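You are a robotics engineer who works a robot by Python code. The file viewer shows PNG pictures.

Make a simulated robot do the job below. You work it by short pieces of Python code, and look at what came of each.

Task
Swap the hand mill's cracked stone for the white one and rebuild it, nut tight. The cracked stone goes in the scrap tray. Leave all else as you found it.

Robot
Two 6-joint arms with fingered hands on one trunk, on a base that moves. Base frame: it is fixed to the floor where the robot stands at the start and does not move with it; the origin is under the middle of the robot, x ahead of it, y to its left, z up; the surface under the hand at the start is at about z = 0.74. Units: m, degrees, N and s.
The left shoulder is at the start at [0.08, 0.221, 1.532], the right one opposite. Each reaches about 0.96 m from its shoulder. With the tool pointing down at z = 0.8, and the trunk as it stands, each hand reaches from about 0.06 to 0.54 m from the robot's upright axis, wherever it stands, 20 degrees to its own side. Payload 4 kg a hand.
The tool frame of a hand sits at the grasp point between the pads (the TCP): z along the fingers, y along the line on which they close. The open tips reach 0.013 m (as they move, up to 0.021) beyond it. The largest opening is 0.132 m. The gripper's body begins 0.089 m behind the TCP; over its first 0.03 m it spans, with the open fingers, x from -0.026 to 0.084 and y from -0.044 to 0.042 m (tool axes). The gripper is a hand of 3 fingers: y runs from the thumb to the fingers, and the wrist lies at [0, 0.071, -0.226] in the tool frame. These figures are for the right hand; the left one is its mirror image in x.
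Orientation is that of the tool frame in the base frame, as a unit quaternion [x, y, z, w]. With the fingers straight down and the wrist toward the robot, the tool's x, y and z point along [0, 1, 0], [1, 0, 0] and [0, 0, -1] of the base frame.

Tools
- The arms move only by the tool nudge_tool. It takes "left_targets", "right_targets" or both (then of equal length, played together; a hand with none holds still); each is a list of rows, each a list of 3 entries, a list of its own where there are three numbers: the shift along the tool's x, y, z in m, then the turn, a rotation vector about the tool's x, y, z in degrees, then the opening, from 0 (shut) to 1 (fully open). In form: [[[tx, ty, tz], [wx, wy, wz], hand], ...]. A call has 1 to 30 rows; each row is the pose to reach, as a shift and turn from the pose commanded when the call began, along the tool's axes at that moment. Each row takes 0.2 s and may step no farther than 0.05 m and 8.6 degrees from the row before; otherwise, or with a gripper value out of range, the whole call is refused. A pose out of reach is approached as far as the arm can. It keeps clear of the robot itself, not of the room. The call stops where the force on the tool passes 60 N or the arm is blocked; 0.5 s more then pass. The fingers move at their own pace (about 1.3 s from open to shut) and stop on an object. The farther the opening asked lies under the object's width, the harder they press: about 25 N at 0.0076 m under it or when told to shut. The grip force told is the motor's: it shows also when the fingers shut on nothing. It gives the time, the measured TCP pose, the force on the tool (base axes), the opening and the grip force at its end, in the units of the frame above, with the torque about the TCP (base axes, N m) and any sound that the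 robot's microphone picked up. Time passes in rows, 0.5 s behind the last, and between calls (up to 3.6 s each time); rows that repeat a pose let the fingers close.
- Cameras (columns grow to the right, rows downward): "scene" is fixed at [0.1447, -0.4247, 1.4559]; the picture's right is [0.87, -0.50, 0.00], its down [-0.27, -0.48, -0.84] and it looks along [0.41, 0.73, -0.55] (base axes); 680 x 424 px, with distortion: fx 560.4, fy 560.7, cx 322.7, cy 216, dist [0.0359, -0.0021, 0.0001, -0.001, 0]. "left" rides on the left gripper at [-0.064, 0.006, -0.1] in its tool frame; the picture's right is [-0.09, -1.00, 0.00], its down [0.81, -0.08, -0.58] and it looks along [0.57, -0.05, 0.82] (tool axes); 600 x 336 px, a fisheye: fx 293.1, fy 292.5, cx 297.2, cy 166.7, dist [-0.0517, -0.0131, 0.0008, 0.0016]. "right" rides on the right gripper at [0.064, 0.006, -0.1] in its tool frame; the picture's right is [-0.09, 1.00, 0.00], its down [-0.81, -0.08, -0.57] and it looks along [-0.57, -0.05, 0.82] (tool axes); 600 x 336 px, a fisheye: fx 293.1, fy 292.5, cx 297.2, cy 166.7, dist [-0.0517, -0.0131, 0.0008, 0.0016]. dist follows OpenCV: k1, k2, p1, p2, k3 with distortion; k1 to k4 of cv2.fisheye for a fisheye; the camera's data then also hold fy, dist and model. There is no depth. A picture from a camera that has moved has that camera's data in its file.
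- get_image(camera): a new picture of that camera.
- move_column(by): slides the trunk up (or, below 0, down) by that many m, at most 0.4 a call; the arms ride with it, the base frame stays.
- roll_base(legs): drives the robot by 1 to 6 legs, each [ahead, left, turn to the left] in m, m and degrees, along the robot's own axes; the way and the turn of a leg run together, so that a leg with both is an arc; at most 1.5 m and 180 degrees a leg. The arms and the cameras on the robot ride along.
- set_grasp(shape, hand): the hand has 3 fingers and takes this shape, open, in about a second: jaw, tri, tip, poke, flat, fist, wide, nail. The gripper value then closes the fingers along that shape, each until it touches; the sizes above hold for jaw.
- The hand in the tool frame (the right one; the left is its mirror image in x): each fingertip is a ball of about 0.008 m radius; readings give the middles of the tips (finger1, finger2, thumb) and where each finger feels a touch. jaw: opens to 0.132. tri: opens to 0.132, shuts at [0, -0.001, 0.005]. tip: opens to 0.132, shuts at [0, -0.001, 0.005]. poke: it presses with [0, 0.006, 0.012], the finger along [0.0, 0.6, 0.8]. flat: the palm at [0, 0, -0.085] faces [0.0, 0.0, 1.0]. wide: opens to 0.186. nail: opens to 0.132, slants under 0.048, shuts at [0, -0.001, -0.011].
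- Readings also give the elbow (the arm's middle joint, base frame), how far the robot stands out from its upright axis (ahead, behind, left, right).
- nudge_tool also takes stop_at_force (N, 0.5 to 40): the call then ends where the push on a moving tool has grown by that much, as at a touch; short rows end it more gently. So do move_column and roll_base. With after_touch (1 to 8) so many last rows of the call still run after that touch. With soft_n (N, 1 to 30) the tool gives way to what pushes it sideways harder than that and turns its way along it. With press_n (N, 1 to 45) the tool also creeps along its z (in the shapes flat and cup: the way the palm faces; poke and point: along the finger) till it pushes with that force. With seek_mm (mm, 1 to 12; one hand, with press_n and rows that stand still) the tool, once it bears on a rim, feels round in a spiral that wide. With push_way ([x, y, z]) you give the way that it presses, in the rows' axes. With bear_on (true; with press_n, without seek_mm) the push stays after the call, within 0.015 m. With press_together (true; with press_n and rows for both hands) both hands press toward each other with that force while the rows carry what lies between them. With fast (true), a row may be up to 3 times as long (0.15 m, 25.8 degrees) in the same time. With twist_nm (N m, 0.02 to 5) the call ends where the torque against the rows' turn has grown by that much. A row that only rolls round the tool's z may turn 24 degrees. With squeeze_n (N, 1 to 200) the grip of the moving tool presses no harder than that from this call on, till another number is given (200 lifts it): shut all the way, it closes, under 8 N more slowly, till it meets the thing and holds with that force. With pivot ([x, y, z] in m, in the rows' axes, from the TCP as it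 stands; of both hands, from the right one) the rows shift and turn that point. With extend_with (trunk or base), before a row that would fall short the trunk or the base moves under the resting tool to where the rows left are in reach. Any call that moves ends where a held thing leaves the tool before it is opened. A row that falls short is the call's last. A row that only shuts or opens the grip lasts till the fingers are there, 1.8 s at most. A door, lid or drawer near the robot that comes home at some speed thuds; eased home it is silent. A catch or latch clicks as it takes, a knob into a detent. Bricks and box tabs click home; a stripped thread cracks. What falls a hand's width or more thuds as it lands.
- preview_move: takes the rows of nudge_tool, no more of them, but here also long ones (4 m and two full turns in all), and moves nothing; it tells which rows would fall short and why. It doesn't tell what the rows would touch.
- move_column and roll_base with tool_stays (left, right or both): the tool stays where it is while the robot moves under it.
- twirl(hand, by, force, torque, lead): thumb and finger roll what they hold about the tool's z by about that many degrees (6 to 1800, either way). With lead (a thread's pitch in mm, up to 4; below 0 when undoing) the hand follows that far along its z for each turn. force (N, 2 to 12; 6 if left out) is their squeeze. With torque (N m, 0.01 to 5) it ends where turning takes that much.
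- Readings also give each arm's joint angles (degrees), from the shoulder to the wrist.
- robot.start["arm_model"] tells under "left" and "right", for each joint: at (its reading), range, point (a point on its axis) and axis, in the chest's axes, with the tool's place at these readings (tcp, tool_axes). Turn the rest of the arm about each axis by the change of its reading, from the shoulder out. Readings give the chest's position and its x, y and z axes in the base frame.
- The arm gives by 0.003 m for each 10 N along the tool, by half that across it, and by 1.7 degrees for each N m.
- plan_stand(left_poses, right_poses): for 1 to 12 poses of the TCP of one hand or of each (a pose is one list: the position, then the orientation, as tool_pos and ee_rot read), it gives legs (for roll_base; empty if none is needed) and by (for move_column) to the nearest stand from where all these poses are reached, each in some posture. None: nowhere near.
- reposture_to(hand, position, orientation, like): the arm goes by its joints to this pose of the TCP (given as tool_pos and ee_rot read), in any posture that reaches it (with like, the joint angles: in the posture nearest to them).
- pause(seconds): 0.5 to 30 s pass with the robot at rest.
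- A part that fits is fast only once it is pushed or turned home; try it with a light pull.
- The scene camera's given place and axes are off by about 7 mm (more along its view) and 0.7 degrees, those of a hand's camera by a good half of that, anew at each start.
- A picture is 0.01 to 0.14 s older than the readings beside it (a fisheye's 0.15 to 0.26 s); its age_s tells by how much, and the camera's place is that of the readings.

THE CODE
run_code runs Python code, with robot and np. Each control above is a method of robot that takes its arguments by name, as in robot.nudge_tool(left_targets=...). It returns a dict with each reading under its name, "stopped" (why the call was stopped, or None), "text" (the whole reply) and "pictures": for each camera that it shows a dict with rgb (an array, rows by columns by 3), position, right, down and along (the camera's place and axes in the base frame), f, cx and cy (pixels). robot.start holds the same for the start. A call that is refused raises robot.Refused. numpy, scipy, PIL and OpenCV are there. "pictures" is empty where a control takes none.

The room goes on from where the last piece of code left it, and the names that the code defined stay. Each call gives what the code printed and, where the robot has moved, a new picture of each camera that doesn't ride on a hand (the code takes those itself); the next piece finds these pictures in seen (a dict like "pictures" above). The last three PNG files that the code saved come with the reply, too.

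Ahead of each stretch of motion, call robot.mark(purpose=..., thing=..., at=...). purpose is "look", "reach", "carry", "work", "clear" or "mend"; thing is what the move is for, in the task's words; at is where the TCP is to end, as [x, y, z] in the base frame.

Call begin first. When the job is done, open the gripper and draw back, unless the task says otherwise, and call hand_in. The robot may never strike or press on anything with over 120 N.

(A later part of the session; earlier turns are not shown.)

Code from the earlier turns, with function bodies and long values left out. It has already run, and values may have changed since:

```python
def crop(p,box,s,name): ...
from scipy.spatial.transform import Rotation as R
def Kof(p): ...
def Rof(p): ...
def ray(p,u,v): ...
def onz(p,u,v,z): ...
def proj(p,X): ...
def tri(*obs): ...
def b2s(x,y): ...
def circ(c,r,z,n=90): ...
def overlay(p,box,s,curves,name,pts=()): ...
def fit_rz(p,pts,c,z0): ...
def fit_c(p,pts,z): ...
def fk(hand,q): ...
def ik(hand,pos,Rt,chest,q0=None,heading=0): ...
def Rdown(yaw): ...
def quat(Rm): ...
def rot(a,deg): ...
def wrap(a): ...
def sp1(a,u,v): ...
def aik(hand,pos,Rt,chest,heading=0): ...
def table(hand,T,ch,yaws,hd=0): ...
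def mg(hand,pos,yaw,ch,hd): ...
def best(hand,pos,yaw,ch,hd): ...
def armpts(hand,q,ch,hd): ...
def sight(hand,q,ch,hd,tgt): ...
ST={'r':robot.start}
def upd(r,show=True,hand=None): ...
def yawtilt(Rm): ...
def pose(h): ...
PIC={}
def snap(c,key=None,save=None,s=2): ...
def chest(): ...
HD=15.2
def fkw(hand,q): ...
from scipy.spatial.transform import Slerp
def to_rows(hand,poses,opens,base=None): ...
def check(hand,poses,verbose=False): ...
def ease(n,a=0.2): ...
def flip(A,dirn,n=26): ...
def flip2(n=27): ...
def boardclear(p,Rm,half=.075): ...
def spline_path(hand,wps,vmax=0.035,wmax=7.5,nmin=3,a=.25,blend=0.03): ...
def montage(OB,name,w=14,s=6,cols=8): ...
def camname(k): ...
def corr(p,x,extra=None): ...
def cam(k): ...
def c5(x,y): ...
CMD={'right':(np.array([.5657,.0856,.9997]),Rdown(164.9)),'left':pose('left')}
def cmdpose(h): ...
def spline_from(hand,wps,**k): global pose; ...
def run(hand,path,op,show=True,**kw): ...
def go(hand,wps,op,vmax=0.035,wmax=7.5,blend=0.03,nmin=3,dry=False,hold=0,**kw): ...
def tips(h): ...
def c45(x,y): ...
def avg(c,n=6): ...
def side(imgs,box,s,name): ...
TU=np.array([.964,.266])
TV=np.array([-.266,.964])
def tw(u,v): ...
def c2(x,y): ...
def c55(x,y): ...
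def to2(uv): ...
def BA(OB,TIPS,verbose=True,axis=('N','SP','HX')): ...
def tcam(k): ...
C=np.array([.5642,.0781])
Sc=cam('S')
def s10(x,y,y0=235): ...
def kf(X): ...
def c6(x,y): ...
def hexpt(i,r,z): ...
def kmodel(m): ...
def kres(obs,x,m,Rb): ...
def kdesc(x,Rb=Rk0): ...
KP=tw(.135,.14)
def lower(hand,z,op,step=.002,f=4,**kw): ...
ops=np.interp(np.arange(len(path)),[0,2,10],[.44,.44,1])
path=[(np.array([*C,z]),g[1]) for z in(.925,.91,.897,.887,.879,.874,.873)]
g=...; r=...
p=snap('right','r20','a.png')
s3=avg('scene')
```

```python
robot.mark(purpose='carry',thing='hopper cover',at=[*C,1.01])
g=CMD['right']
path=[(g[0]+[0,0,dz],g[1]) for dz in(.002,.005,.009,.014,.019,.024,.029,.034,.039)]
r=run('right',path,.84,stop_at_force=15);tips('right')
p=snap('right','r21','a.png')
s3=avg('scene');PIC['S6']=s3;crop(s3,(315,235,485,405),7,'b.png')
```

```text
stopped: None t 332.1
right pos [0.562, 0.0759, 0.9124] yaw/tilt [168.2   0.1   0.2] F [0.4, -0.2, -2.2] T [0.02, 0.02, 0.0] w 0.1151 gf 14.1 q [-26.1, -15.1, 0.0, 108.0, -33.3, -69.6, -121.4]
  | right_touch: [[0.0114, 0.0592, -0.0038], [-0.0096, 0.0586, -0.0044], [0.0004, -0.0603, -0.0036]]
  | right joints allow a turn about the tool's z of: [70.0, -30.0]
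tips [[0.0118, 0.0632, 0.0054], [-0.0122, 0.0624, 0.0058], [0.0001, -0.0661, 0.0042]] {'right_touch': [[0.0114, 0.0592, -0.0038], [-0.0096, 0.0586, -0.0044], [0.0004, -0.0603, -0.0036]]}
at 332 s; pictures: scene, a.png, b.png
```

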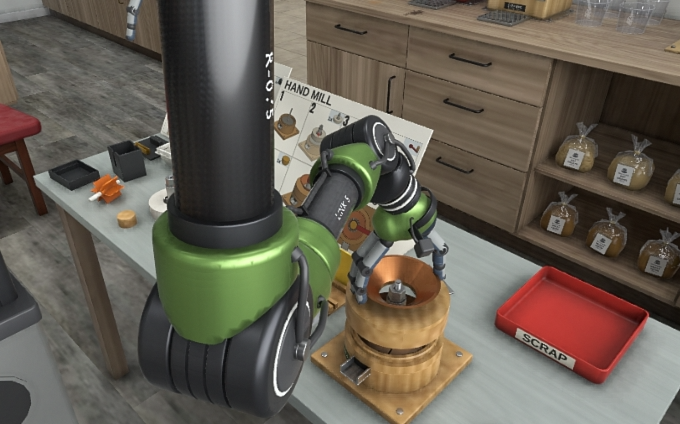

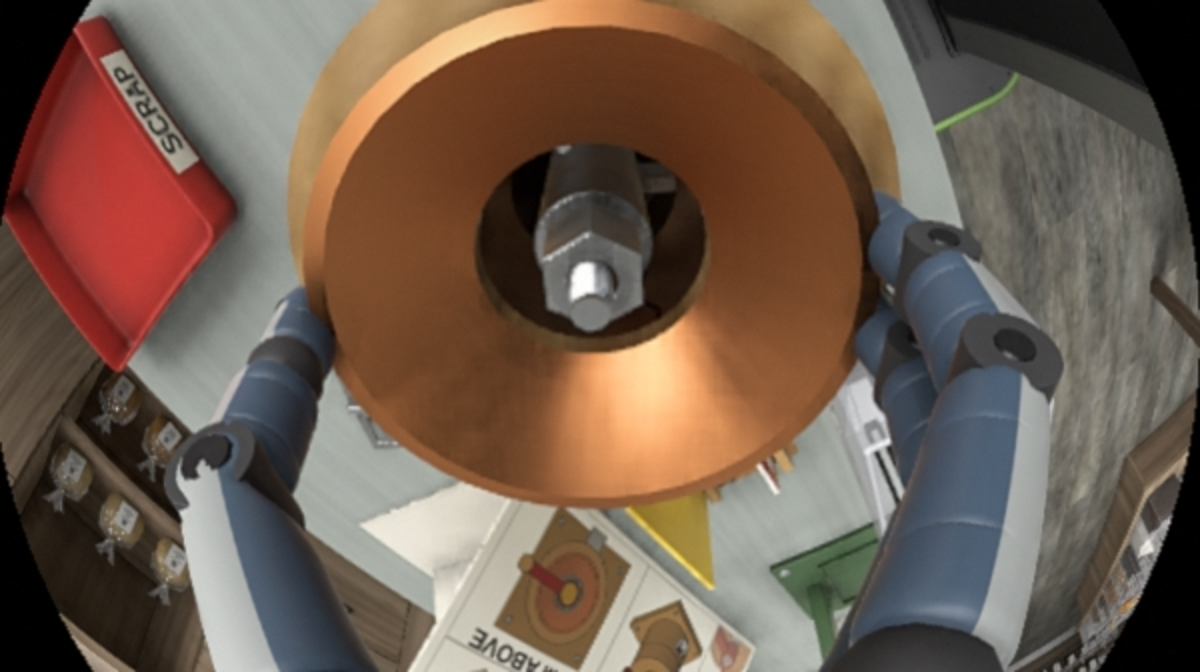

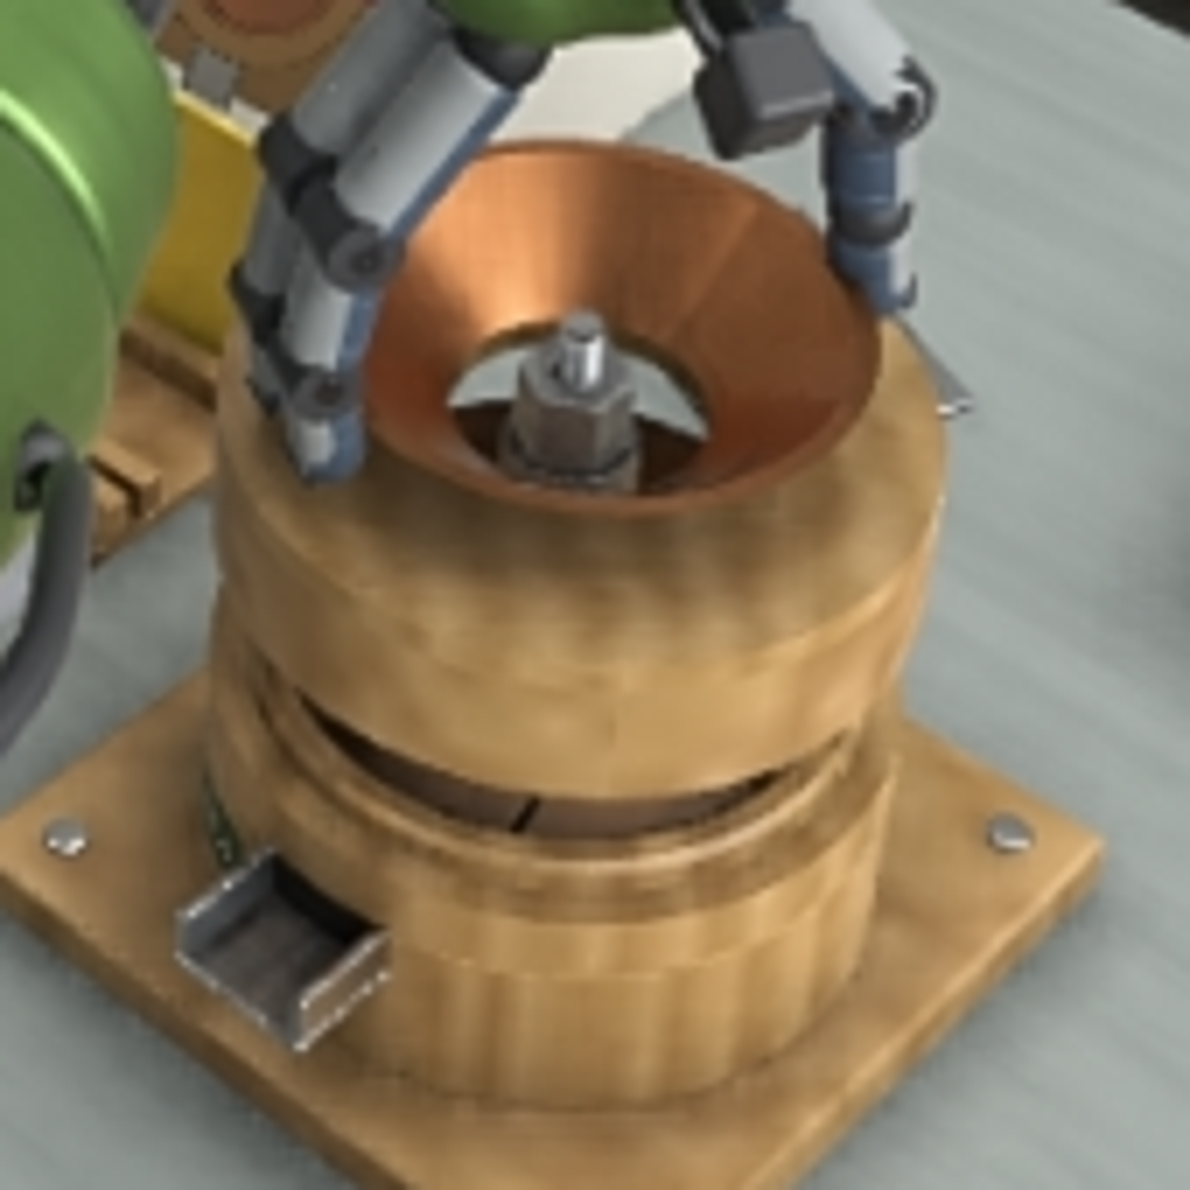

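```python
def s7(x,y): return 315+x/7-.5,235+y/7-.5
for z in(.81,.813,.816): print(z,'seat',np.linalg.norm(onz(Sc,*s7(620,918),z)[:2]-C),'cover bottom',np.linalg.norm(onz(Sc,*s7(620,799),z+.039)[:2]-C))
CP=tw(.25,.115);print(CP)
robot.mark(purpose='carry',thing='hopper cover',at=[*CP,.80])
r=go('right',[((*C,1.012),Rdown(168)),((*CP,1.005),Rdown(150)),((*CP,.815),Rdown(150))],.84,vmax=.03,wmax=6,blend=.022);tips('right')
p=snap('right','r22','a.png')
s3=avg('scene');PIC['S7']=s3;crop(s3,(315,255,485,415),7,'b.png')
```

```text
0.81 seat 0.07102236968661209 cover bottom 0.07402921833154504
0.813 seat 0.07363504920877269 cover bottom 0.07683311235409886
0.816 seat 0.0762560845074921 cover bottom 0.07964308894268192
[ 0.7144 -0.1266]
n 23 min margin 23.0 max step 0.0289 2.0 max dq 5.3
stopped: None t 337.2
right pos [0.7138, -0.1265, 0.8156] yaw/tilt [150.3  -0.1   0.1] F [-0.1, -0.4, -1.9] T [-0.02, 0.01, 0.04] w 0.115 gf 13.6 q [14.6, 1.3, 0.0, 75.7, -27.5, -44.4, -135.2]
  | right_touch: [[0.0105, 0.0587, -0.004], [-0.01, 0.0592, -0.0037], [0.0002, -0.0597, -0.0027]]
  | right joints allow a turn about the tool's z of: [330.0, -20.0]
tips [[0.0118, 0.0632, 0.0054], [-0.0122, 0.0624, 0.0058], [0.0001, -0.0661, 0.0042]] {'right_touch': [[0.0105, 0.0587, -0.004], [-0.01, 0.0592, -0.0037], [0.0002, -0.0597, -0.0027]]}
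at 337 s; pictures: scene, a.png, b.png
```

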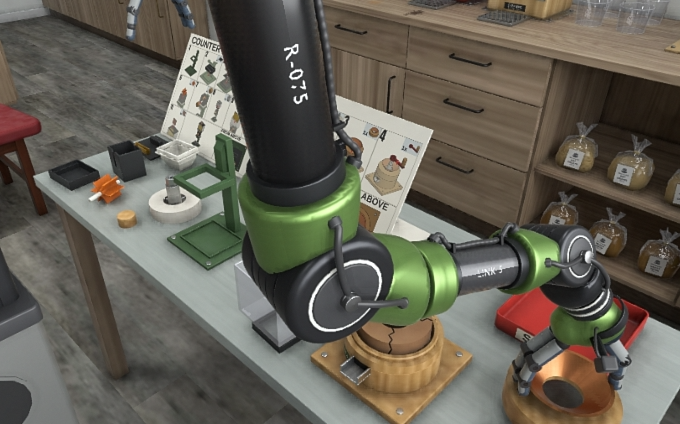

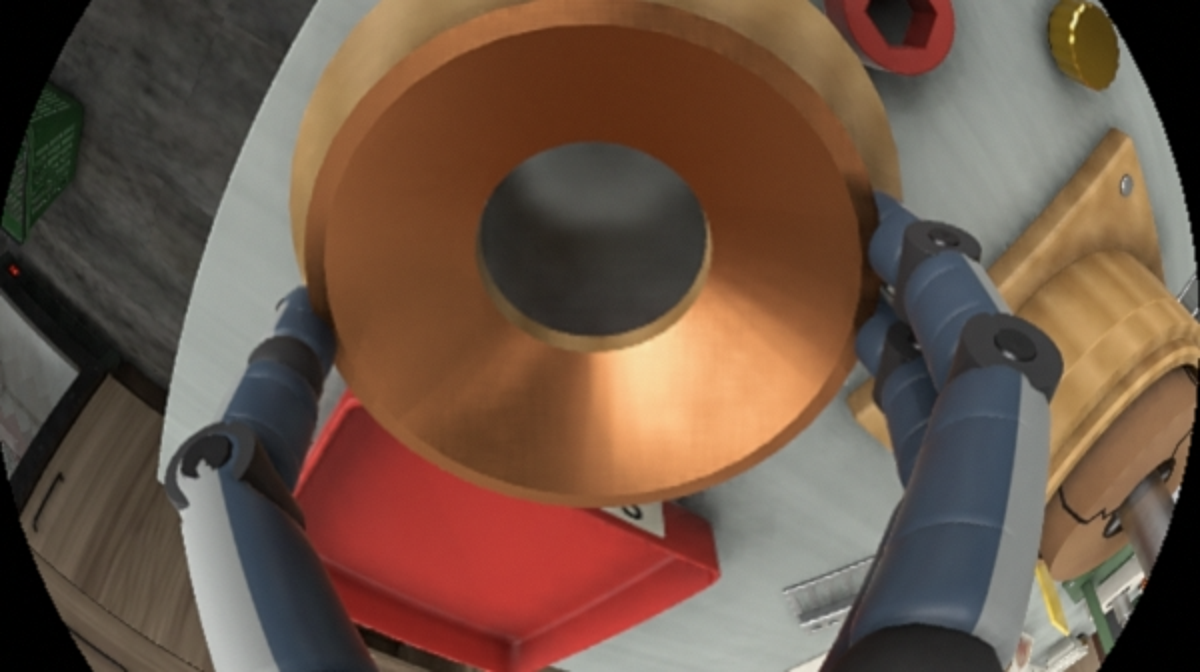

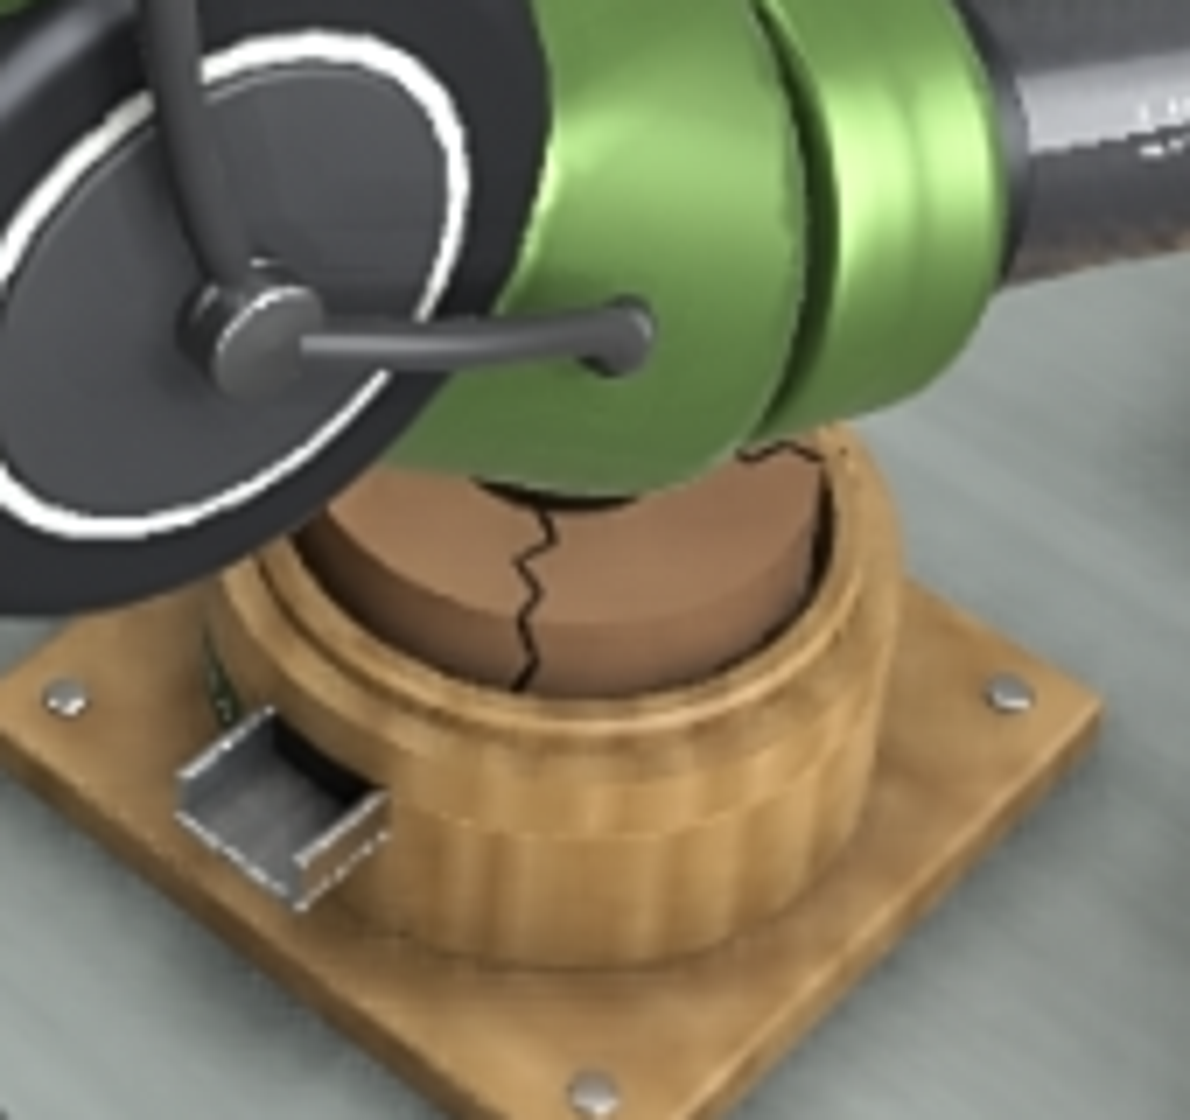

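```python
r=lower('right',.793,.84,step=.002,f=4);tips('right')
g=CMD['right'];COVER_DOWN=g
if r['stopped']:
    robot.mark(purpose='clear',thing='hopper cover',at=[*CP,.86])
    r=run('right',[g,g],[.95,1.0])
    p=snap('right','r23','a.png')
    robot.mark(purpose='reach',thing='cracked stone',at=[*C,.95])
    path=spline_from('right',[((g[0][0],g[0][1],.965),Rdown(152)),((*C,.965),Rdown(168)),((*C,.94),Rdown(168))],vmax=.04,wmax=7.5,blend=.04)
    ms=check('right',path);ops=np.interp(np.arange(len(path)),[0,3,11],[1,1,.38])
    r=run('right',path,ops);tips('right')
    p=snap('right','r24');p=cam('r24')
    overlay(p,(120,0,480,240),3.5,[circ(C,.015,.882),circ(C,.06,.835),circ(C,.004,.9137)],'b.png')
    s3=avg('scene');PIC['S8']=s3;crop(s3,(315,255,485,415),7,'c.png')
```

```text
stopped: stopped in row 11 (right hand): the force on the tool changed by as much as was asked; the commanded pose now lies on the row's line, as far along as the tool got t 339.9
right pos [0.715, -0.1269, 0.7992] yaw/tilt [150.2   0.4  -0.2] F [0.8, 0.5, 0.5] T [-0.07, -0.15, 0.01] w 0.1148 gf 13.8 q [14.4, 2.3, 0.0, 71.4, -29.7, -41.4, -132.4]
  | right_touch: [[0.0116, 0.0586, -0.0035], [-0.0092, 0.0588, -0.0032], [0.0004, -0.0596, -0.0025]]
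  | right joints allow a turn about the tool's z of: [330.0, -20.0]
  | stopped in row 11 (right hand): the force on the tool changed by as much as was asked; the commanded pose now lies on the row's line, as far along as the tool got
  (cmd resynced)
tips [[0.0118, 0.0632, 0.0054], [-0.0122, 0.0624, 0.0058], [0.0001, -0.0661, 0.0042]] {'right_touch': [[0.0116, 0.0586, -0.0035], [-0.0092, 0.0588, -0.0032], [0.0004, -0.0596, -0.0025]]}
stopped: None t 341.3
right pos [0.7145, -0.1269, 0.7987] yaw/tilt [150.2   0.1   0.1] F [-0.4, 1.0, 0.0] T [0.01, 0.01, 0.0] w 0.1318 gf 0.1 q [14.6, 2.4, 0.0, 71.2, -29.3, -41.5, -132.7]
  | right joints allow a turn about the tool's z of: [330.0, -20.0]
n 14 min margin 24.3 max step 0.0388 2.4 max dq 7.4
stopped: None t 344.8
right pos [0.565, 0.0763, 0.9416] yaw/tilt [167.8  -0.3   0.5] F [-0.8, -0.5, -0.1] T [-0.02, -0.03, -0.03] w 0.0497 gf 0.0 q [-25.4, -14.9, 0.0, 112.8, -31.7, -73.6, -124.6]
  | right joints allow a turn about the tool's z of: [60.0, -30.0]
tips [[0.0117, 0.0333, 0.0049], [-0.012, 0.0333, 0.0052], [0.0006, -0.0318, 0.0034]] {}
at 345 s; pictures: scene, a.png, b.png, c.png
```

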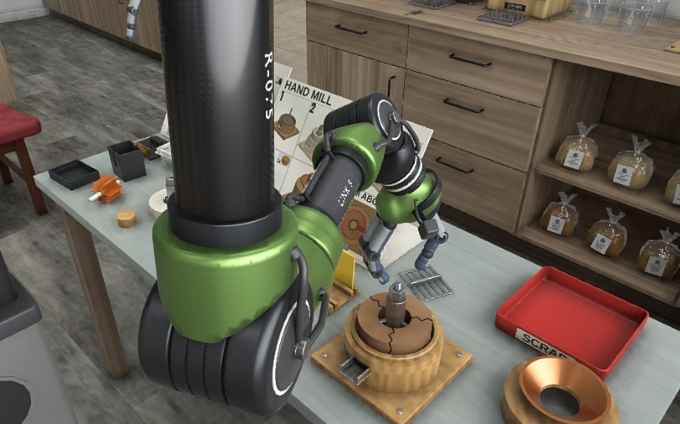

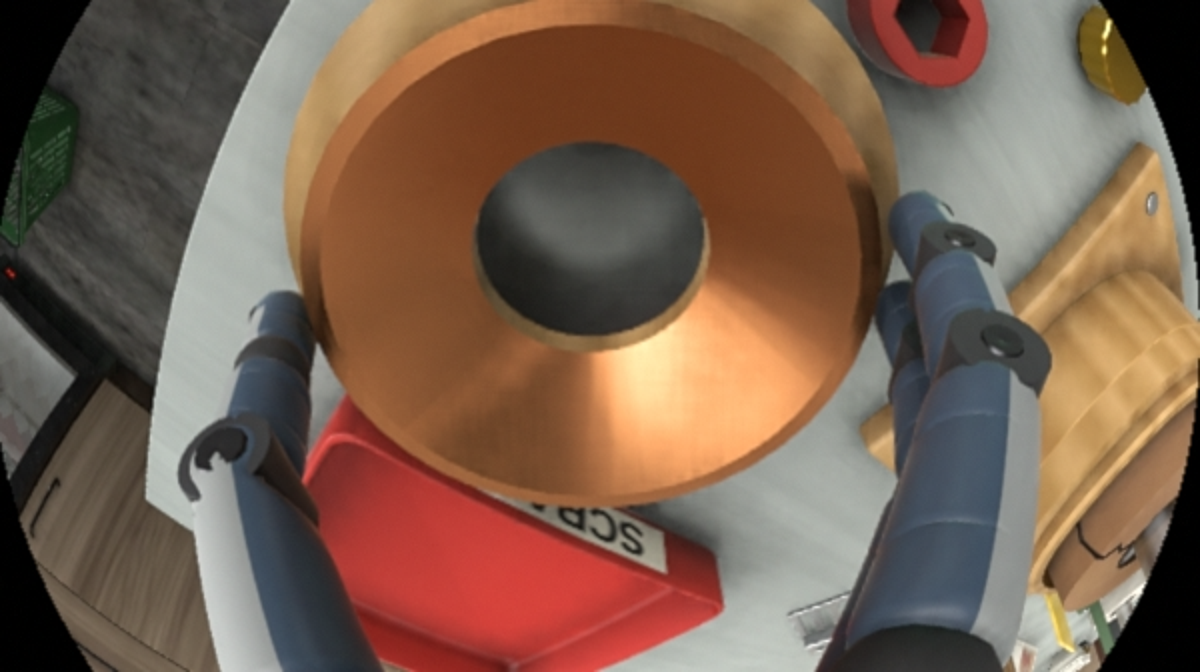

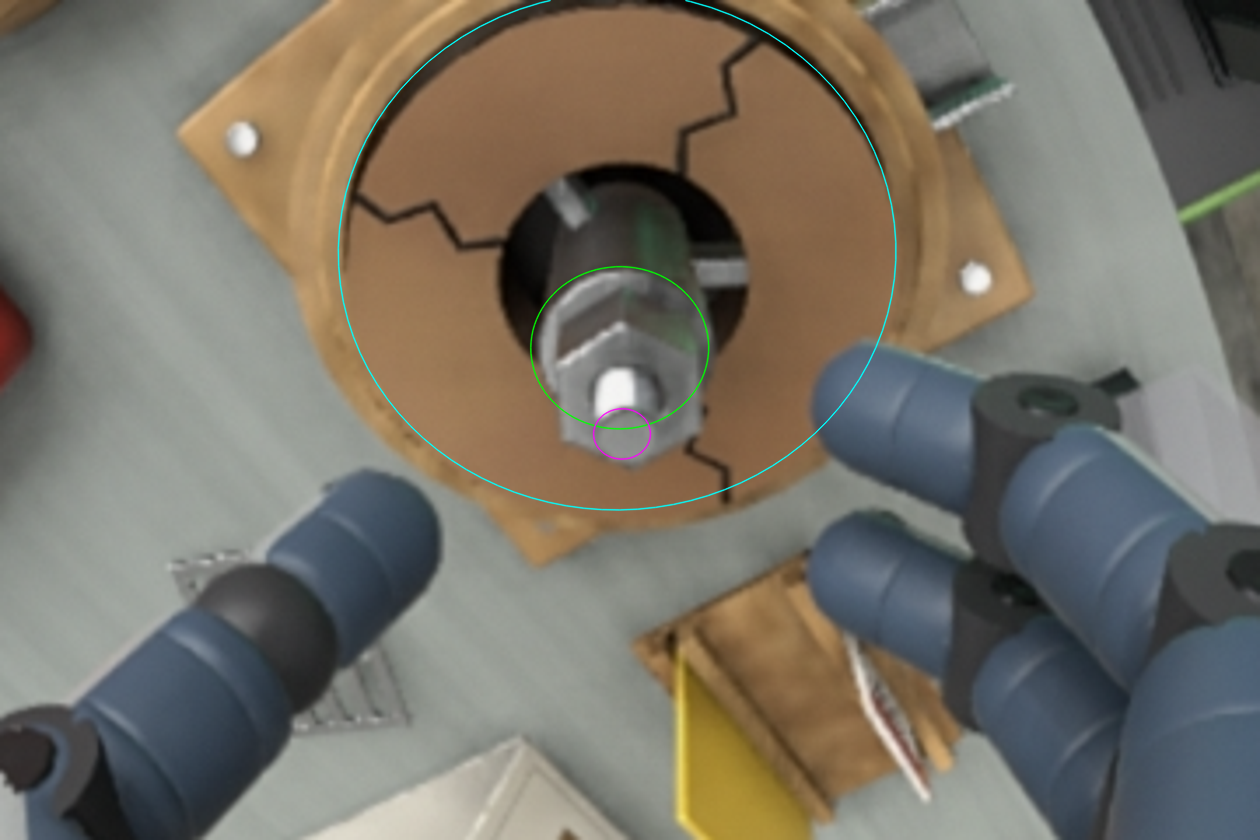

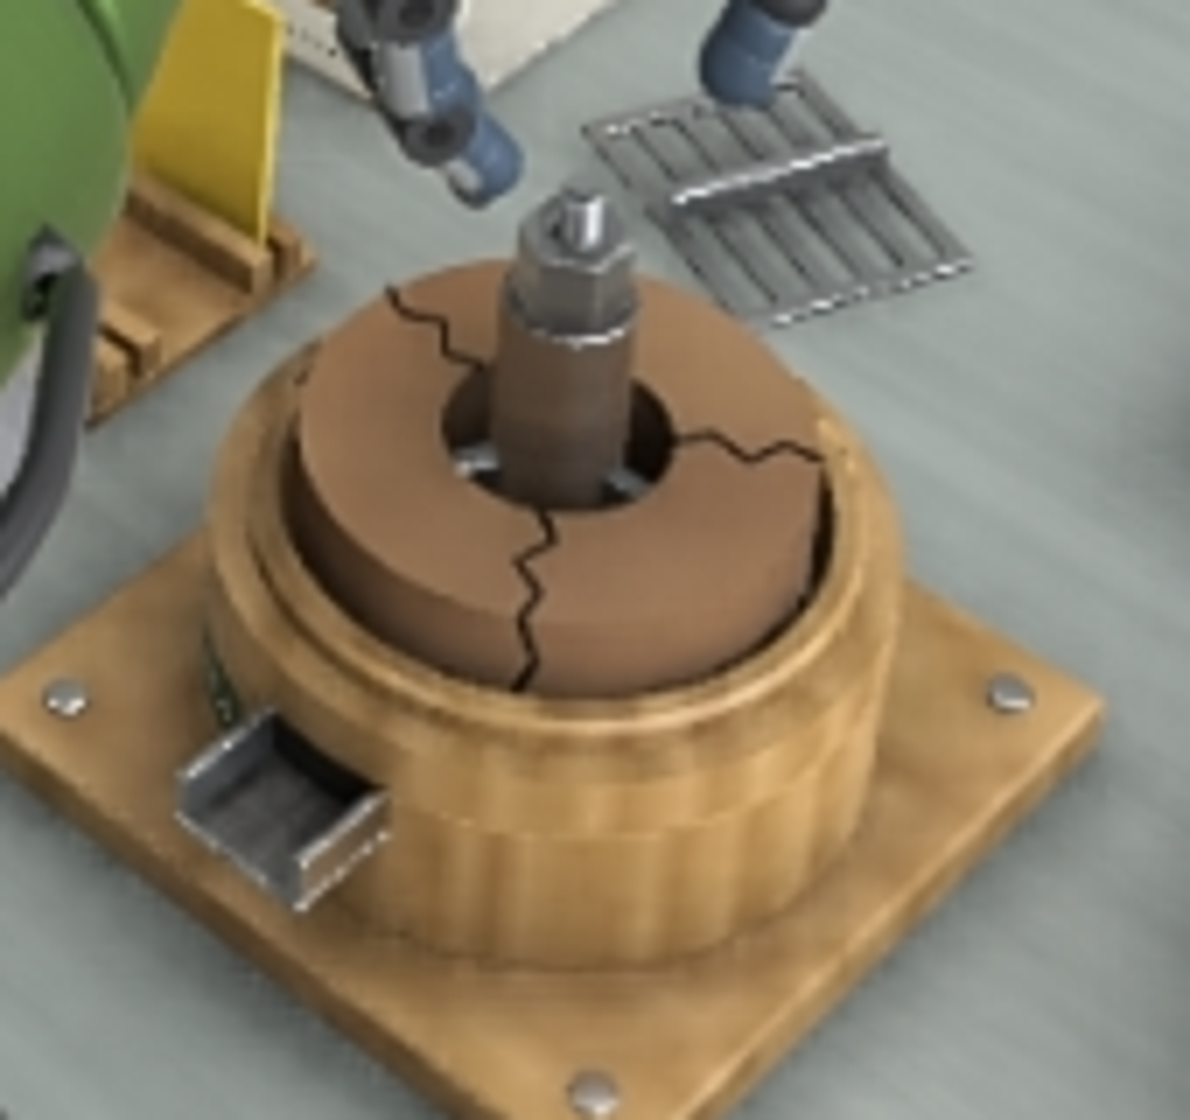

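```python
def s7b(x,y): return 315+x/7-.5,255+y/7-.5
stone_pts=[s7b(*q) for q in[(301,420),(330,520),(430,598),(580,624),(720,590),(805,510),(823,450),(790,360),(700,290),(480,260),(380,298),(320,360)]]
print('stone top',fit_rz(Sc,stone_pts,C,.835),fit_c(Sc,stone_pts,.836))
def c35(x,y): return 120+x/3.5-.5,y/3.5-.5
sp2=[c35(*q) for q in[(348,270),(356,185),(420,75),(540,15),(640,5),(760,38),(850,120),(893,220),(885,350),(820,470),(720,520),(630,533)]]
for z in(.832,.836,.84): print(z,fit_c(cam('r24'),sp2,z),fit_c(Sc,stone_pts,z)[0])
def run(hand,path,op,show=True,**kw):
    if isinstance(op,tuple): op=np.linspace(op[0],op[1],len(path)+1)[1:]
    start=CMD[hand]
    r=upd(robot.nudge_tool(**{hand+'_targets':to_rows(hand,path,op,CMD[hand])},**kw),show,hand=hand)
    mp,mR=pose(hand)
    if r['stopped'] is None and np.linalg.norm(mp-path[-1][0])<.006 and not any(k in kw for k in('press_n','soft_n')): CMD[hand]=path[-1]
    elif any(k in kw for k in('press_n','soft_n')): CMD[hand]=(mp,mR);print('  (cmd = measured)')
    else:
        pp=[start]+list(path);bst=None
        for a,b in zip(pp,pp[1:]):
            d=b[0]-a[0];t=np.clip((mp-a[0])@d/max(d@d,1e-12),0,1);x=a[0]+t*d;e=np.linalg.norm(x-mp)
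            if bst is None or e<bst[0]: bst=(e,x,Slerp([0,1],R.from_matrix([a[1],b[1]]))(t).as_matrix())
        CMD[hand]=bst[1:];print('  (cmd on line)',bst[1],round(bst[0],4))
    return r
CMD['right']=(np.array([.5648,.0770,.941]),pose('right')[1])
robot.mark(purpose='reach',thing='cracked stone',at=[*C,.871])
r=go('right',[((.5642,.0783,.871),Rdown(168))],(.38,.30),vmax=.022)
g=CMD['right'];r=run('right',[g,g],[.12,.12]);tips('right')
p=snap('right','r25','a.png')
```

```text
stone top (array([0.0581, 0.8426]), np.float64(0.0025460098749717983)) (array([0.5683, 0.0839, 0.0587]), np.float64(0.002356879593117256))
0.832 (array([0.565 , 0.0843, 0.0626]), np.float64(0.0024317255611972025)) [0.571  0.0872 0.0591]
0.836 (array([0.5646, 0.0829, 0.0614]), np.float64(0.002385589782294098)) [0.5683 0.0839 0.0587]
0.84 (array([0.5642, 0.0816, 0.0602]), np.float64(0.002339454002098007)) [0.5656 0.0806 0.0584]
n 4 min margin 37.4 max step 0.0212 0.2 max dq 3.9
stopped: None t 346.2
right pos [0.5624, 0.0771, 0.8729] yaw/tilt [167.8  -0.1  -0.1] F [-0.3, -0.1, -0.3] T [0.01, 0.01, 0.0] w 0.0396 gf 0.1 q [-26.4, -14.1, 0.0, 100.5, -34.9, -64.6, -117.1]
  | right joints allow a turn about the tool's z of: [80.0, -40.0]
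stopped: None t 347.3
right pos [0.5635, 0.0775, 0.8717] yaw/tilt [167.8  -0.1  -0.1] F [2.9, -2.4, 0.3] T [0.02, 0.06, -0.07] w 0.025 gf 24.8 q [-26.3, -14.0, 0.0, 100.4, -35.0, -64.6, -117.1]
  | right_touch: [[0.0087, 0.0101, 0.0038], [-0.0106, 0.0113, 0.0041], [-0.0018, -0.0133, 0.0024]]
  | right joints allow a turn about the tool's z of: [80.0, -40.0]
tips [[0.0121, 0.0148, 0.0043], [-0.0118, 0.0173, 0.0037], [0.0004, -0.0195, 0.0028]] {'right_touch': [[0.0087, 0.0101, 0.0038], [-0.0106, 0.0113, 0.0041], [-0.0018, -0.0133, 0.0024]]}
at 347 s; pictures: scene, a.png
```

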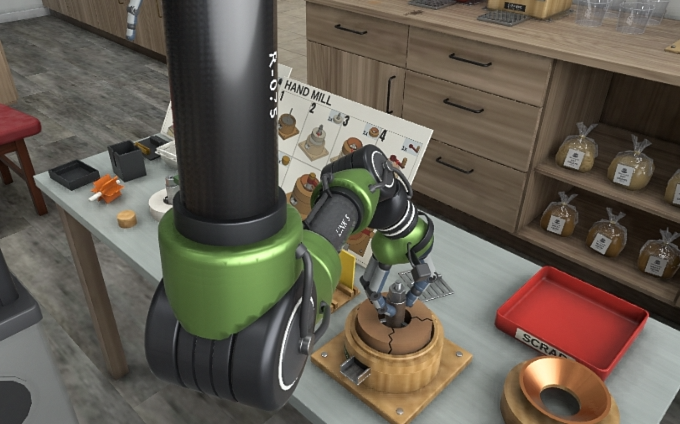

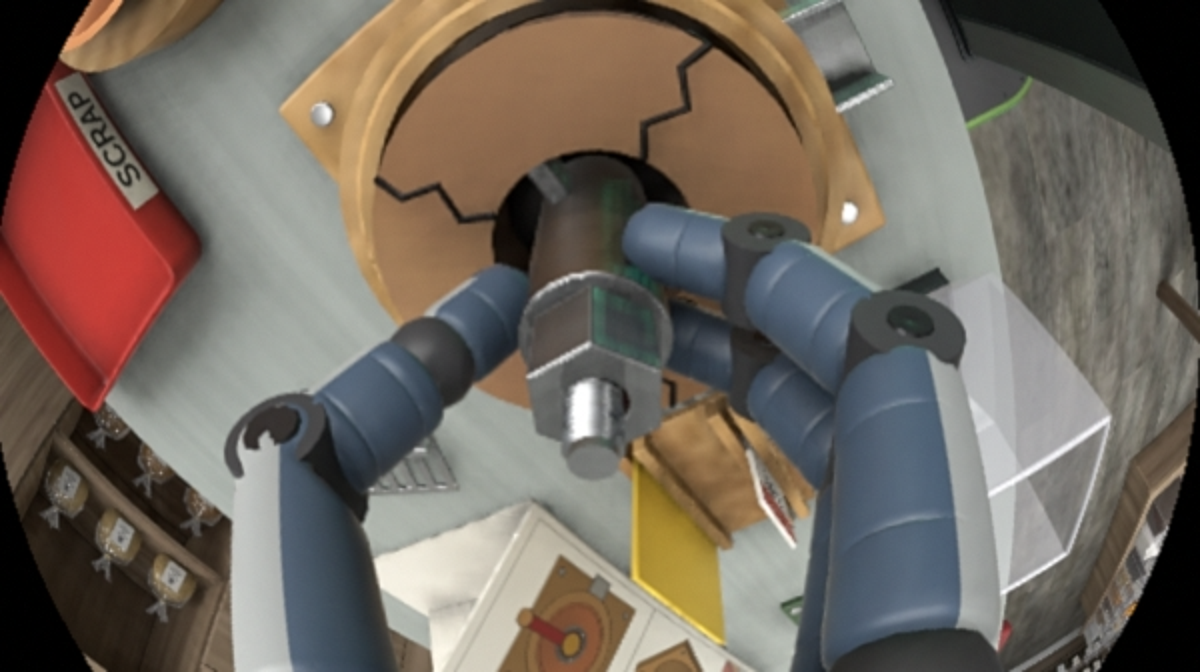

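```python
robot.mark(purpose='carry',thing='cracked stone',at=[*C,.995])
g=CMD['right'];d0=np.array([.0004,-.0003,0])
path=[(g[0]+d0+[0,0,dz],g[1]) for dz in[.002,.005]+list(np.arange(.01,.1251,.005))]
r=run('right',path,.12,stop_at_force=22);tips('right')
p=snap('right','r26','a.png')
s3=avg('scene');PIC['S9']=s3;crop(s3,(315,195,485,405),6,'b.png')
```

```text
stopped: None t 353.0
right pos [0.5652, 0.0786, 0.9959] yaw/tilt [167.8  -0.1  -0.1] F [-0.3, 0.8, -9.0] T [0.0, 0.0, -0.03] w 0.0238 gf 25.3 q [-26.2, -13.6, 0.0, 120.8, -31.5, -82.0, -129.1]
  | right_touch: [[0.0092, 0.0103, 0.0041], [-0.0099, 0.0135, 0.0048], [-0.0017, -0.013, 0.0033]]
  | right joints allow a turn about the tool's z of: [50.0, -30.0]
tips [[0.0121, 0.0148, 0.0043], [-0.0123, 0.0195, 0.0054], [0.0007, -0.0186, 0.0021]] {'right_touch': [[0.0092, 0.0103, 0.0041], [-0.0099, 0.0135, 0.0048], [-0.0017, -0.013, 0.0033]]}
at 353 s; pictures: scene, a.png, b.png
```

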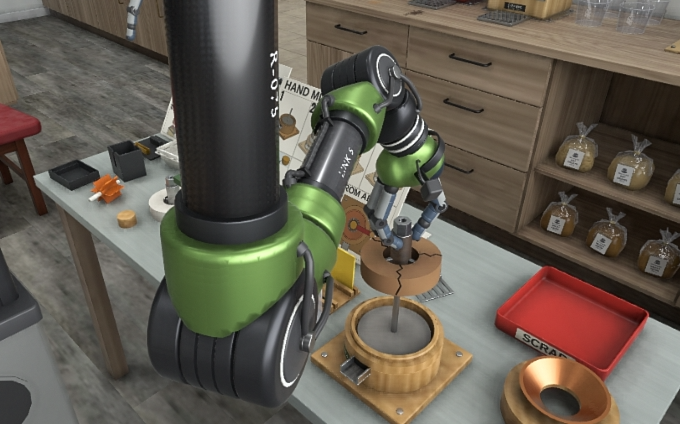

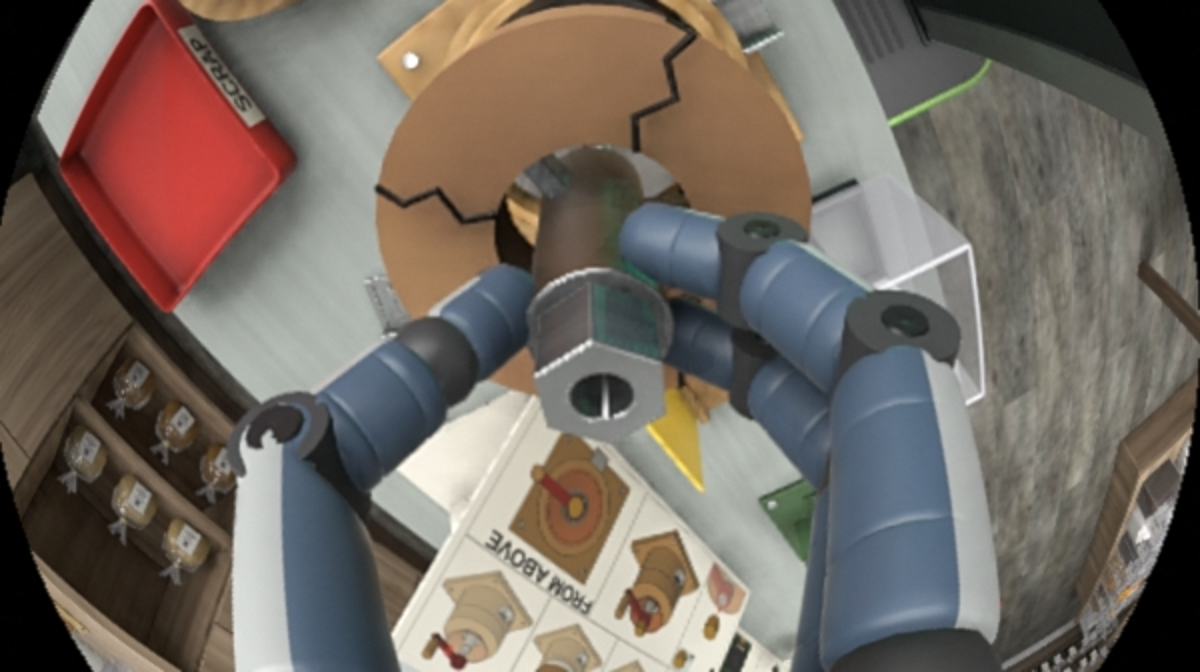

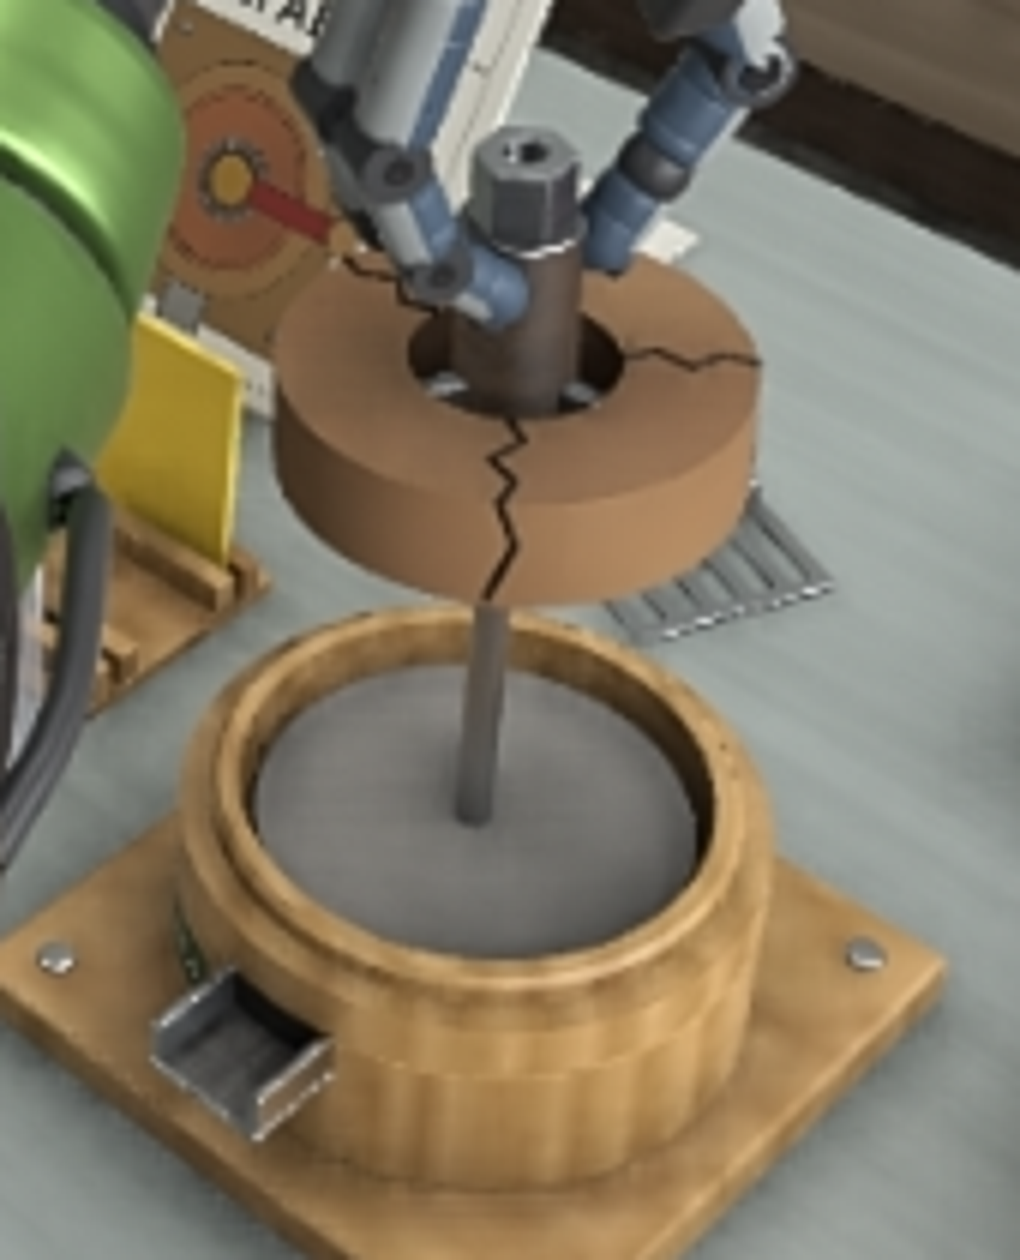

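```python
def s6(x,y): return 315+x/6-.5,195+y/6-.5
print('foot',[(z,onz(Sc,*s6(472,815),z)[:2]-C) for z in(.805,.81,.815)])
for z in(.93,.935,.94): print('bottom edge',z,np.linalg.norm(onz(Sc,*s6(540,607),z)[:2]-C))
tc=np.array([onz(Sc,u/2-.5,v/2-.5,.772)[:2] for u,v in[(1093,533),(993,628),(1203,748),(1297,627)]]);TRAY=tc.mean(0);print(tc,TRAY)
TP=TRAY-.006*TU
robot.mark(purpose='carry',thing='cracked stone',at=[*TP,.803])
wps=[((*(C+.02*TU),1.0),Rdown(168)),((*TP,.97),Rdown(160)),((*TP,.82),Rdown(160))]
r=go('right',wps,.12,vmax=.028,wmax=6,blend=.06);tips('right')
p=snap('right','r27','a.png')
```

```text
foot [(0.805, array([0.0041, 0.0054])), (0.81, array([0.0008, 0.0015])), (0.815, array([-0.0024, -0.0025]))]
bottom edge 0.93 0.05191718921933139
bottom edge 0.935 0.05754543259025594
bottom edge 0.94 0.06319819699690443
[[ 0.9484  0.1045]
 [ 0.7692  0.0542]
 [ 0.8134 -0.1225]
 [ 0.9982 -0.0734]] [ 0.8823 -0.0093]
n 21 min margin -99 max step 0.0381 0.7 max dq 120.4
Traceback (most recent call last):
  File "code44", line 9, in <module>
    r=go('right',wps,.12,vmax=.028,wmax=6,blend=.06);tips('right')
  File "code19", line 19, in go
    assert min(ms)>2,'joint margin'
           ^^^^^^^^^
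AssertionError: joint margin
at 353 s; pictures: none, as the robot has not moved
```

```python
path=go('right',wps,.12,vmax=.028,wmax=6,blend=.06,dry=True)
print(ST['r']['chest position'])
for xy in [TRAY,TRAY-.015*TU,TRAY-.02*TU-.02*TV]:
    for yw in(150,160,170): 
        q,m=best('right',(*xy,.80),yw,np.array(ST['r']['chest position']),HD);print(xy,yw,None if q is None else np.round(q),round(m))
print(robot.preview_move(right_targets=to_rows('right',path+[(np.array([*TP,.80]),Rdown(160))],.12,CMD['right']))['text'])
```

```text
[0.571 0.08  0.997] [168.  -0.  -0.] [ -26.  -12.    0.  119.  -31.  -82. -130.] 28
[0.577 0.081 0.998] [168.  -0.  -0.] [ -25.  -11.    0.  119.  -31.  -82. -130.] 28
[0.588 0.08  0.998] [168.   0.   0.] [ -24.  -10.    0.  118.  -31.  -82. -131.] 29
[0.61  0.074 0.997] [167.   0.   0.] [ -21.   -8.    0.  115.  -29.  -80. -133.] 32
[0.647 0.063 0.994] [166.   0.   0.] [ -16.   -4.    0.  111.  -28.  -78. -137.] 35
[0.673 0.055 0.991] [166.   0.   0.] [ -13.   -1.    0.  108.  -26.  -76. -139.] 33
[0.699 0.046 0.988] [165.   0.   0.] [ -10.    2.    0.  104.  -25.  -75. -140.] 32
[0.726 0.038 0.985] [164.   0.   0.] [  -7.    5.    0.  100.  -25.  -73. -141.] 31
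[0.752 0.029 0.983] [163.   0.   0.] [  -5.    8.    0.   95.  -24.  -71. -142.] 30
[0.778 0.021 0.98 ] [163.   0.   0.] [  -3.   11.    0.   90.  -24.  -69. -143.] 29
[0.805 0.012 0.977] [162.   0.   0.] [  -1.   15.    0.   85.  -23.  -67. -143.] 29
[0.83  0.004 0.974] [161.   0.   0.] [   1.   19.    0.   79.  -23.  -65. -143.] 29
[ 0.851 -0.003  0.966] [161.   0.   0.] [   2.   22.    0.   73.  -23.  -62. -142.] 30
[ 0.866 -0.007  0.952] [160.   0.   0.] [   3.   25.    0.   67.  -24.  -59. -141.] 31
[ 0.874 -0.01   0.932] [160.   0.   0.] [   3.   26.    0.   60.  -25.  -54. -139.] 33
[ 0.877 -0.011  0.907] [160.   0.   0.] [   3.   28.    0.   53.  -27.  -49. -137.] 35
[ 0.877 -0.011  0.879] [160.   0.   0.] [   3.   30.    0.   45.  -29.  -44. -132.] 40
[ 0.877 -0.011  0.856] [160.   0.   0.] [   3.   33.    0.   36.  -33.  -39. -127.] 34
[ 0.877 -0.011  0.839] [160.   0.   0.] [   3.   37.    0.   24.  -39.  -33. -120.] 22
[ 0.877 -0.011  0.827] [160.   0.   0.] [0. 0. 0. 0. 0. 0. 0.] -99
[ 0.877 -0.011  0.82 ] [160.   0.   0.] [0. 0. 0. 0. 0. 0. 0.] -99
n 21 min margin -99 max step 0.0381 0.7 max dq 120.4
[0.1477, 0.0968, 1.5313]
[ 0.8823 -0.0093] 150 None -30
[ 0.8823 -0.0093] 160 None -30
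[ 0.8823 -0.0093] 170 None -30
[ 0.8678 -0.0133] 150 None -30
[ 0.8678 -0.0133] 160 None -30
[ 0.8678 -0.0133] 170 None -30
[ 0.8683 -0.0339] 150 None -30
[ 0.8683 -0.0339] 160 None -30
[ 0.8683 -0.0339] 170 None -30
right hand would fall short: row 21, 22 (row 21: the arm is stretched; short by 0.007 m and 0.0 degrees; the last pose is in reach with the trunk moved by -0.15 m; with extend_with the robot looks for a place from which the rows are in reach)
right fingertips at the last pose, as now bent (base frame): [[0.858, -0.016, 0.796], [0.863, 0.007, 0.795], [0.894, -0.017, 0.798]]
at 353 s; pictures: scene
```

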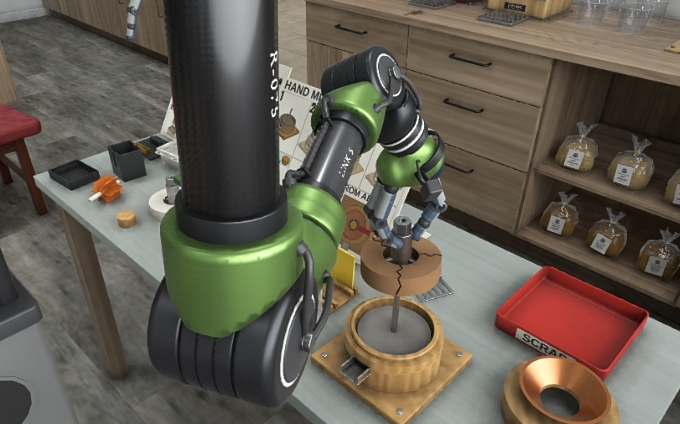

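```python
robot.mark(purpose='carry',thing='cracked stone',at=[*TP,.803])
wps=[((*(C+.02*TU),1.0),Rdown(168)),((*TP,.97),Rdown(160)),((*TP,.87),Rdown(160))]
r=go('right',wps,.12,vmax=.03,wmax=6,blend=.06);tips('right')
p=snap('right','r27','a.png')
z0=ST['r']['chest position'][2]
if r['stopped'] is None and r['right_finger_force']>15:
    r=upd(robot.move_column(by=-.05));print(r['chest position'])
    for h in('left','right'): CMD[h]=(CMD[h][0]+[0,0,-.05],CMD[h][1])
    p=snap('right','r28','b.png')
```

```text
n 18 min margin 27.6 max step 0.0356 0.8 max dq 6.8
stopped: None t 357.3
right pos [0.8783, -0.0096, 0.8673] yaw/tilt [160.3   0.1  -0.3] F [0.4, 0.6, -9.2] T [-0.04, 0.01, -0.04] w 0.0236 gf 24.9 q [3.3, 30.0, 0.0, 44.2, -30.3, -42.6, -131.6]
  | right_touch: [[0.0082, 0.009, 0.0037], [-0.0098, 0.0127, 0.0045], [-0.0004, -0.0131, 0.0037]]
  | right joints allow a turn about the tool's z of: [30.0, -20.0]
tips [[0.0117, 0.014, 0.0027], [-0.0121, 0.0179, 0.0044], [0.0, -0.019, 0.0026]] {'right_touch': [[0.0082, 0.009, 0.0037], [-0.0098, 0.0127, 0.0045], [-0.0004, -0.0131, 0.0037]]}
stopped: None t 358.7
left pos [0.4768, 0.8907, 1.0549] yaw/tilt [15.1 -0.2 -0.3] F [0.9, 0.5, 1.0] T [0.01, -0.01, -0.01] w 0.1323 gf 0.1 q [41.8, 65.9, 0.0, 17.0, -27.5, -112.4, -45.7]
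right pos [0.8781, -0.0114, 0.8188] yaw/tilt [160.2   0.1  -0.3] F [0.5, 0.4, -10.3] T [-0.03, -0.01, 0.01] w 0.0236 gf 24.6 q [3.3, 30.0, 0.0, 44.3, -30.2, -42.6, -131.7]
  | right_touch: [[0.0079, 0.0094, 0.0046], [-0.0101, 0.0129, 0.0041], [-0.001, -0.0127, 0.0029]]
[0.1504, 0.097, 1.4807]
at 359 s; pictures: scene, a.png, b.png
```

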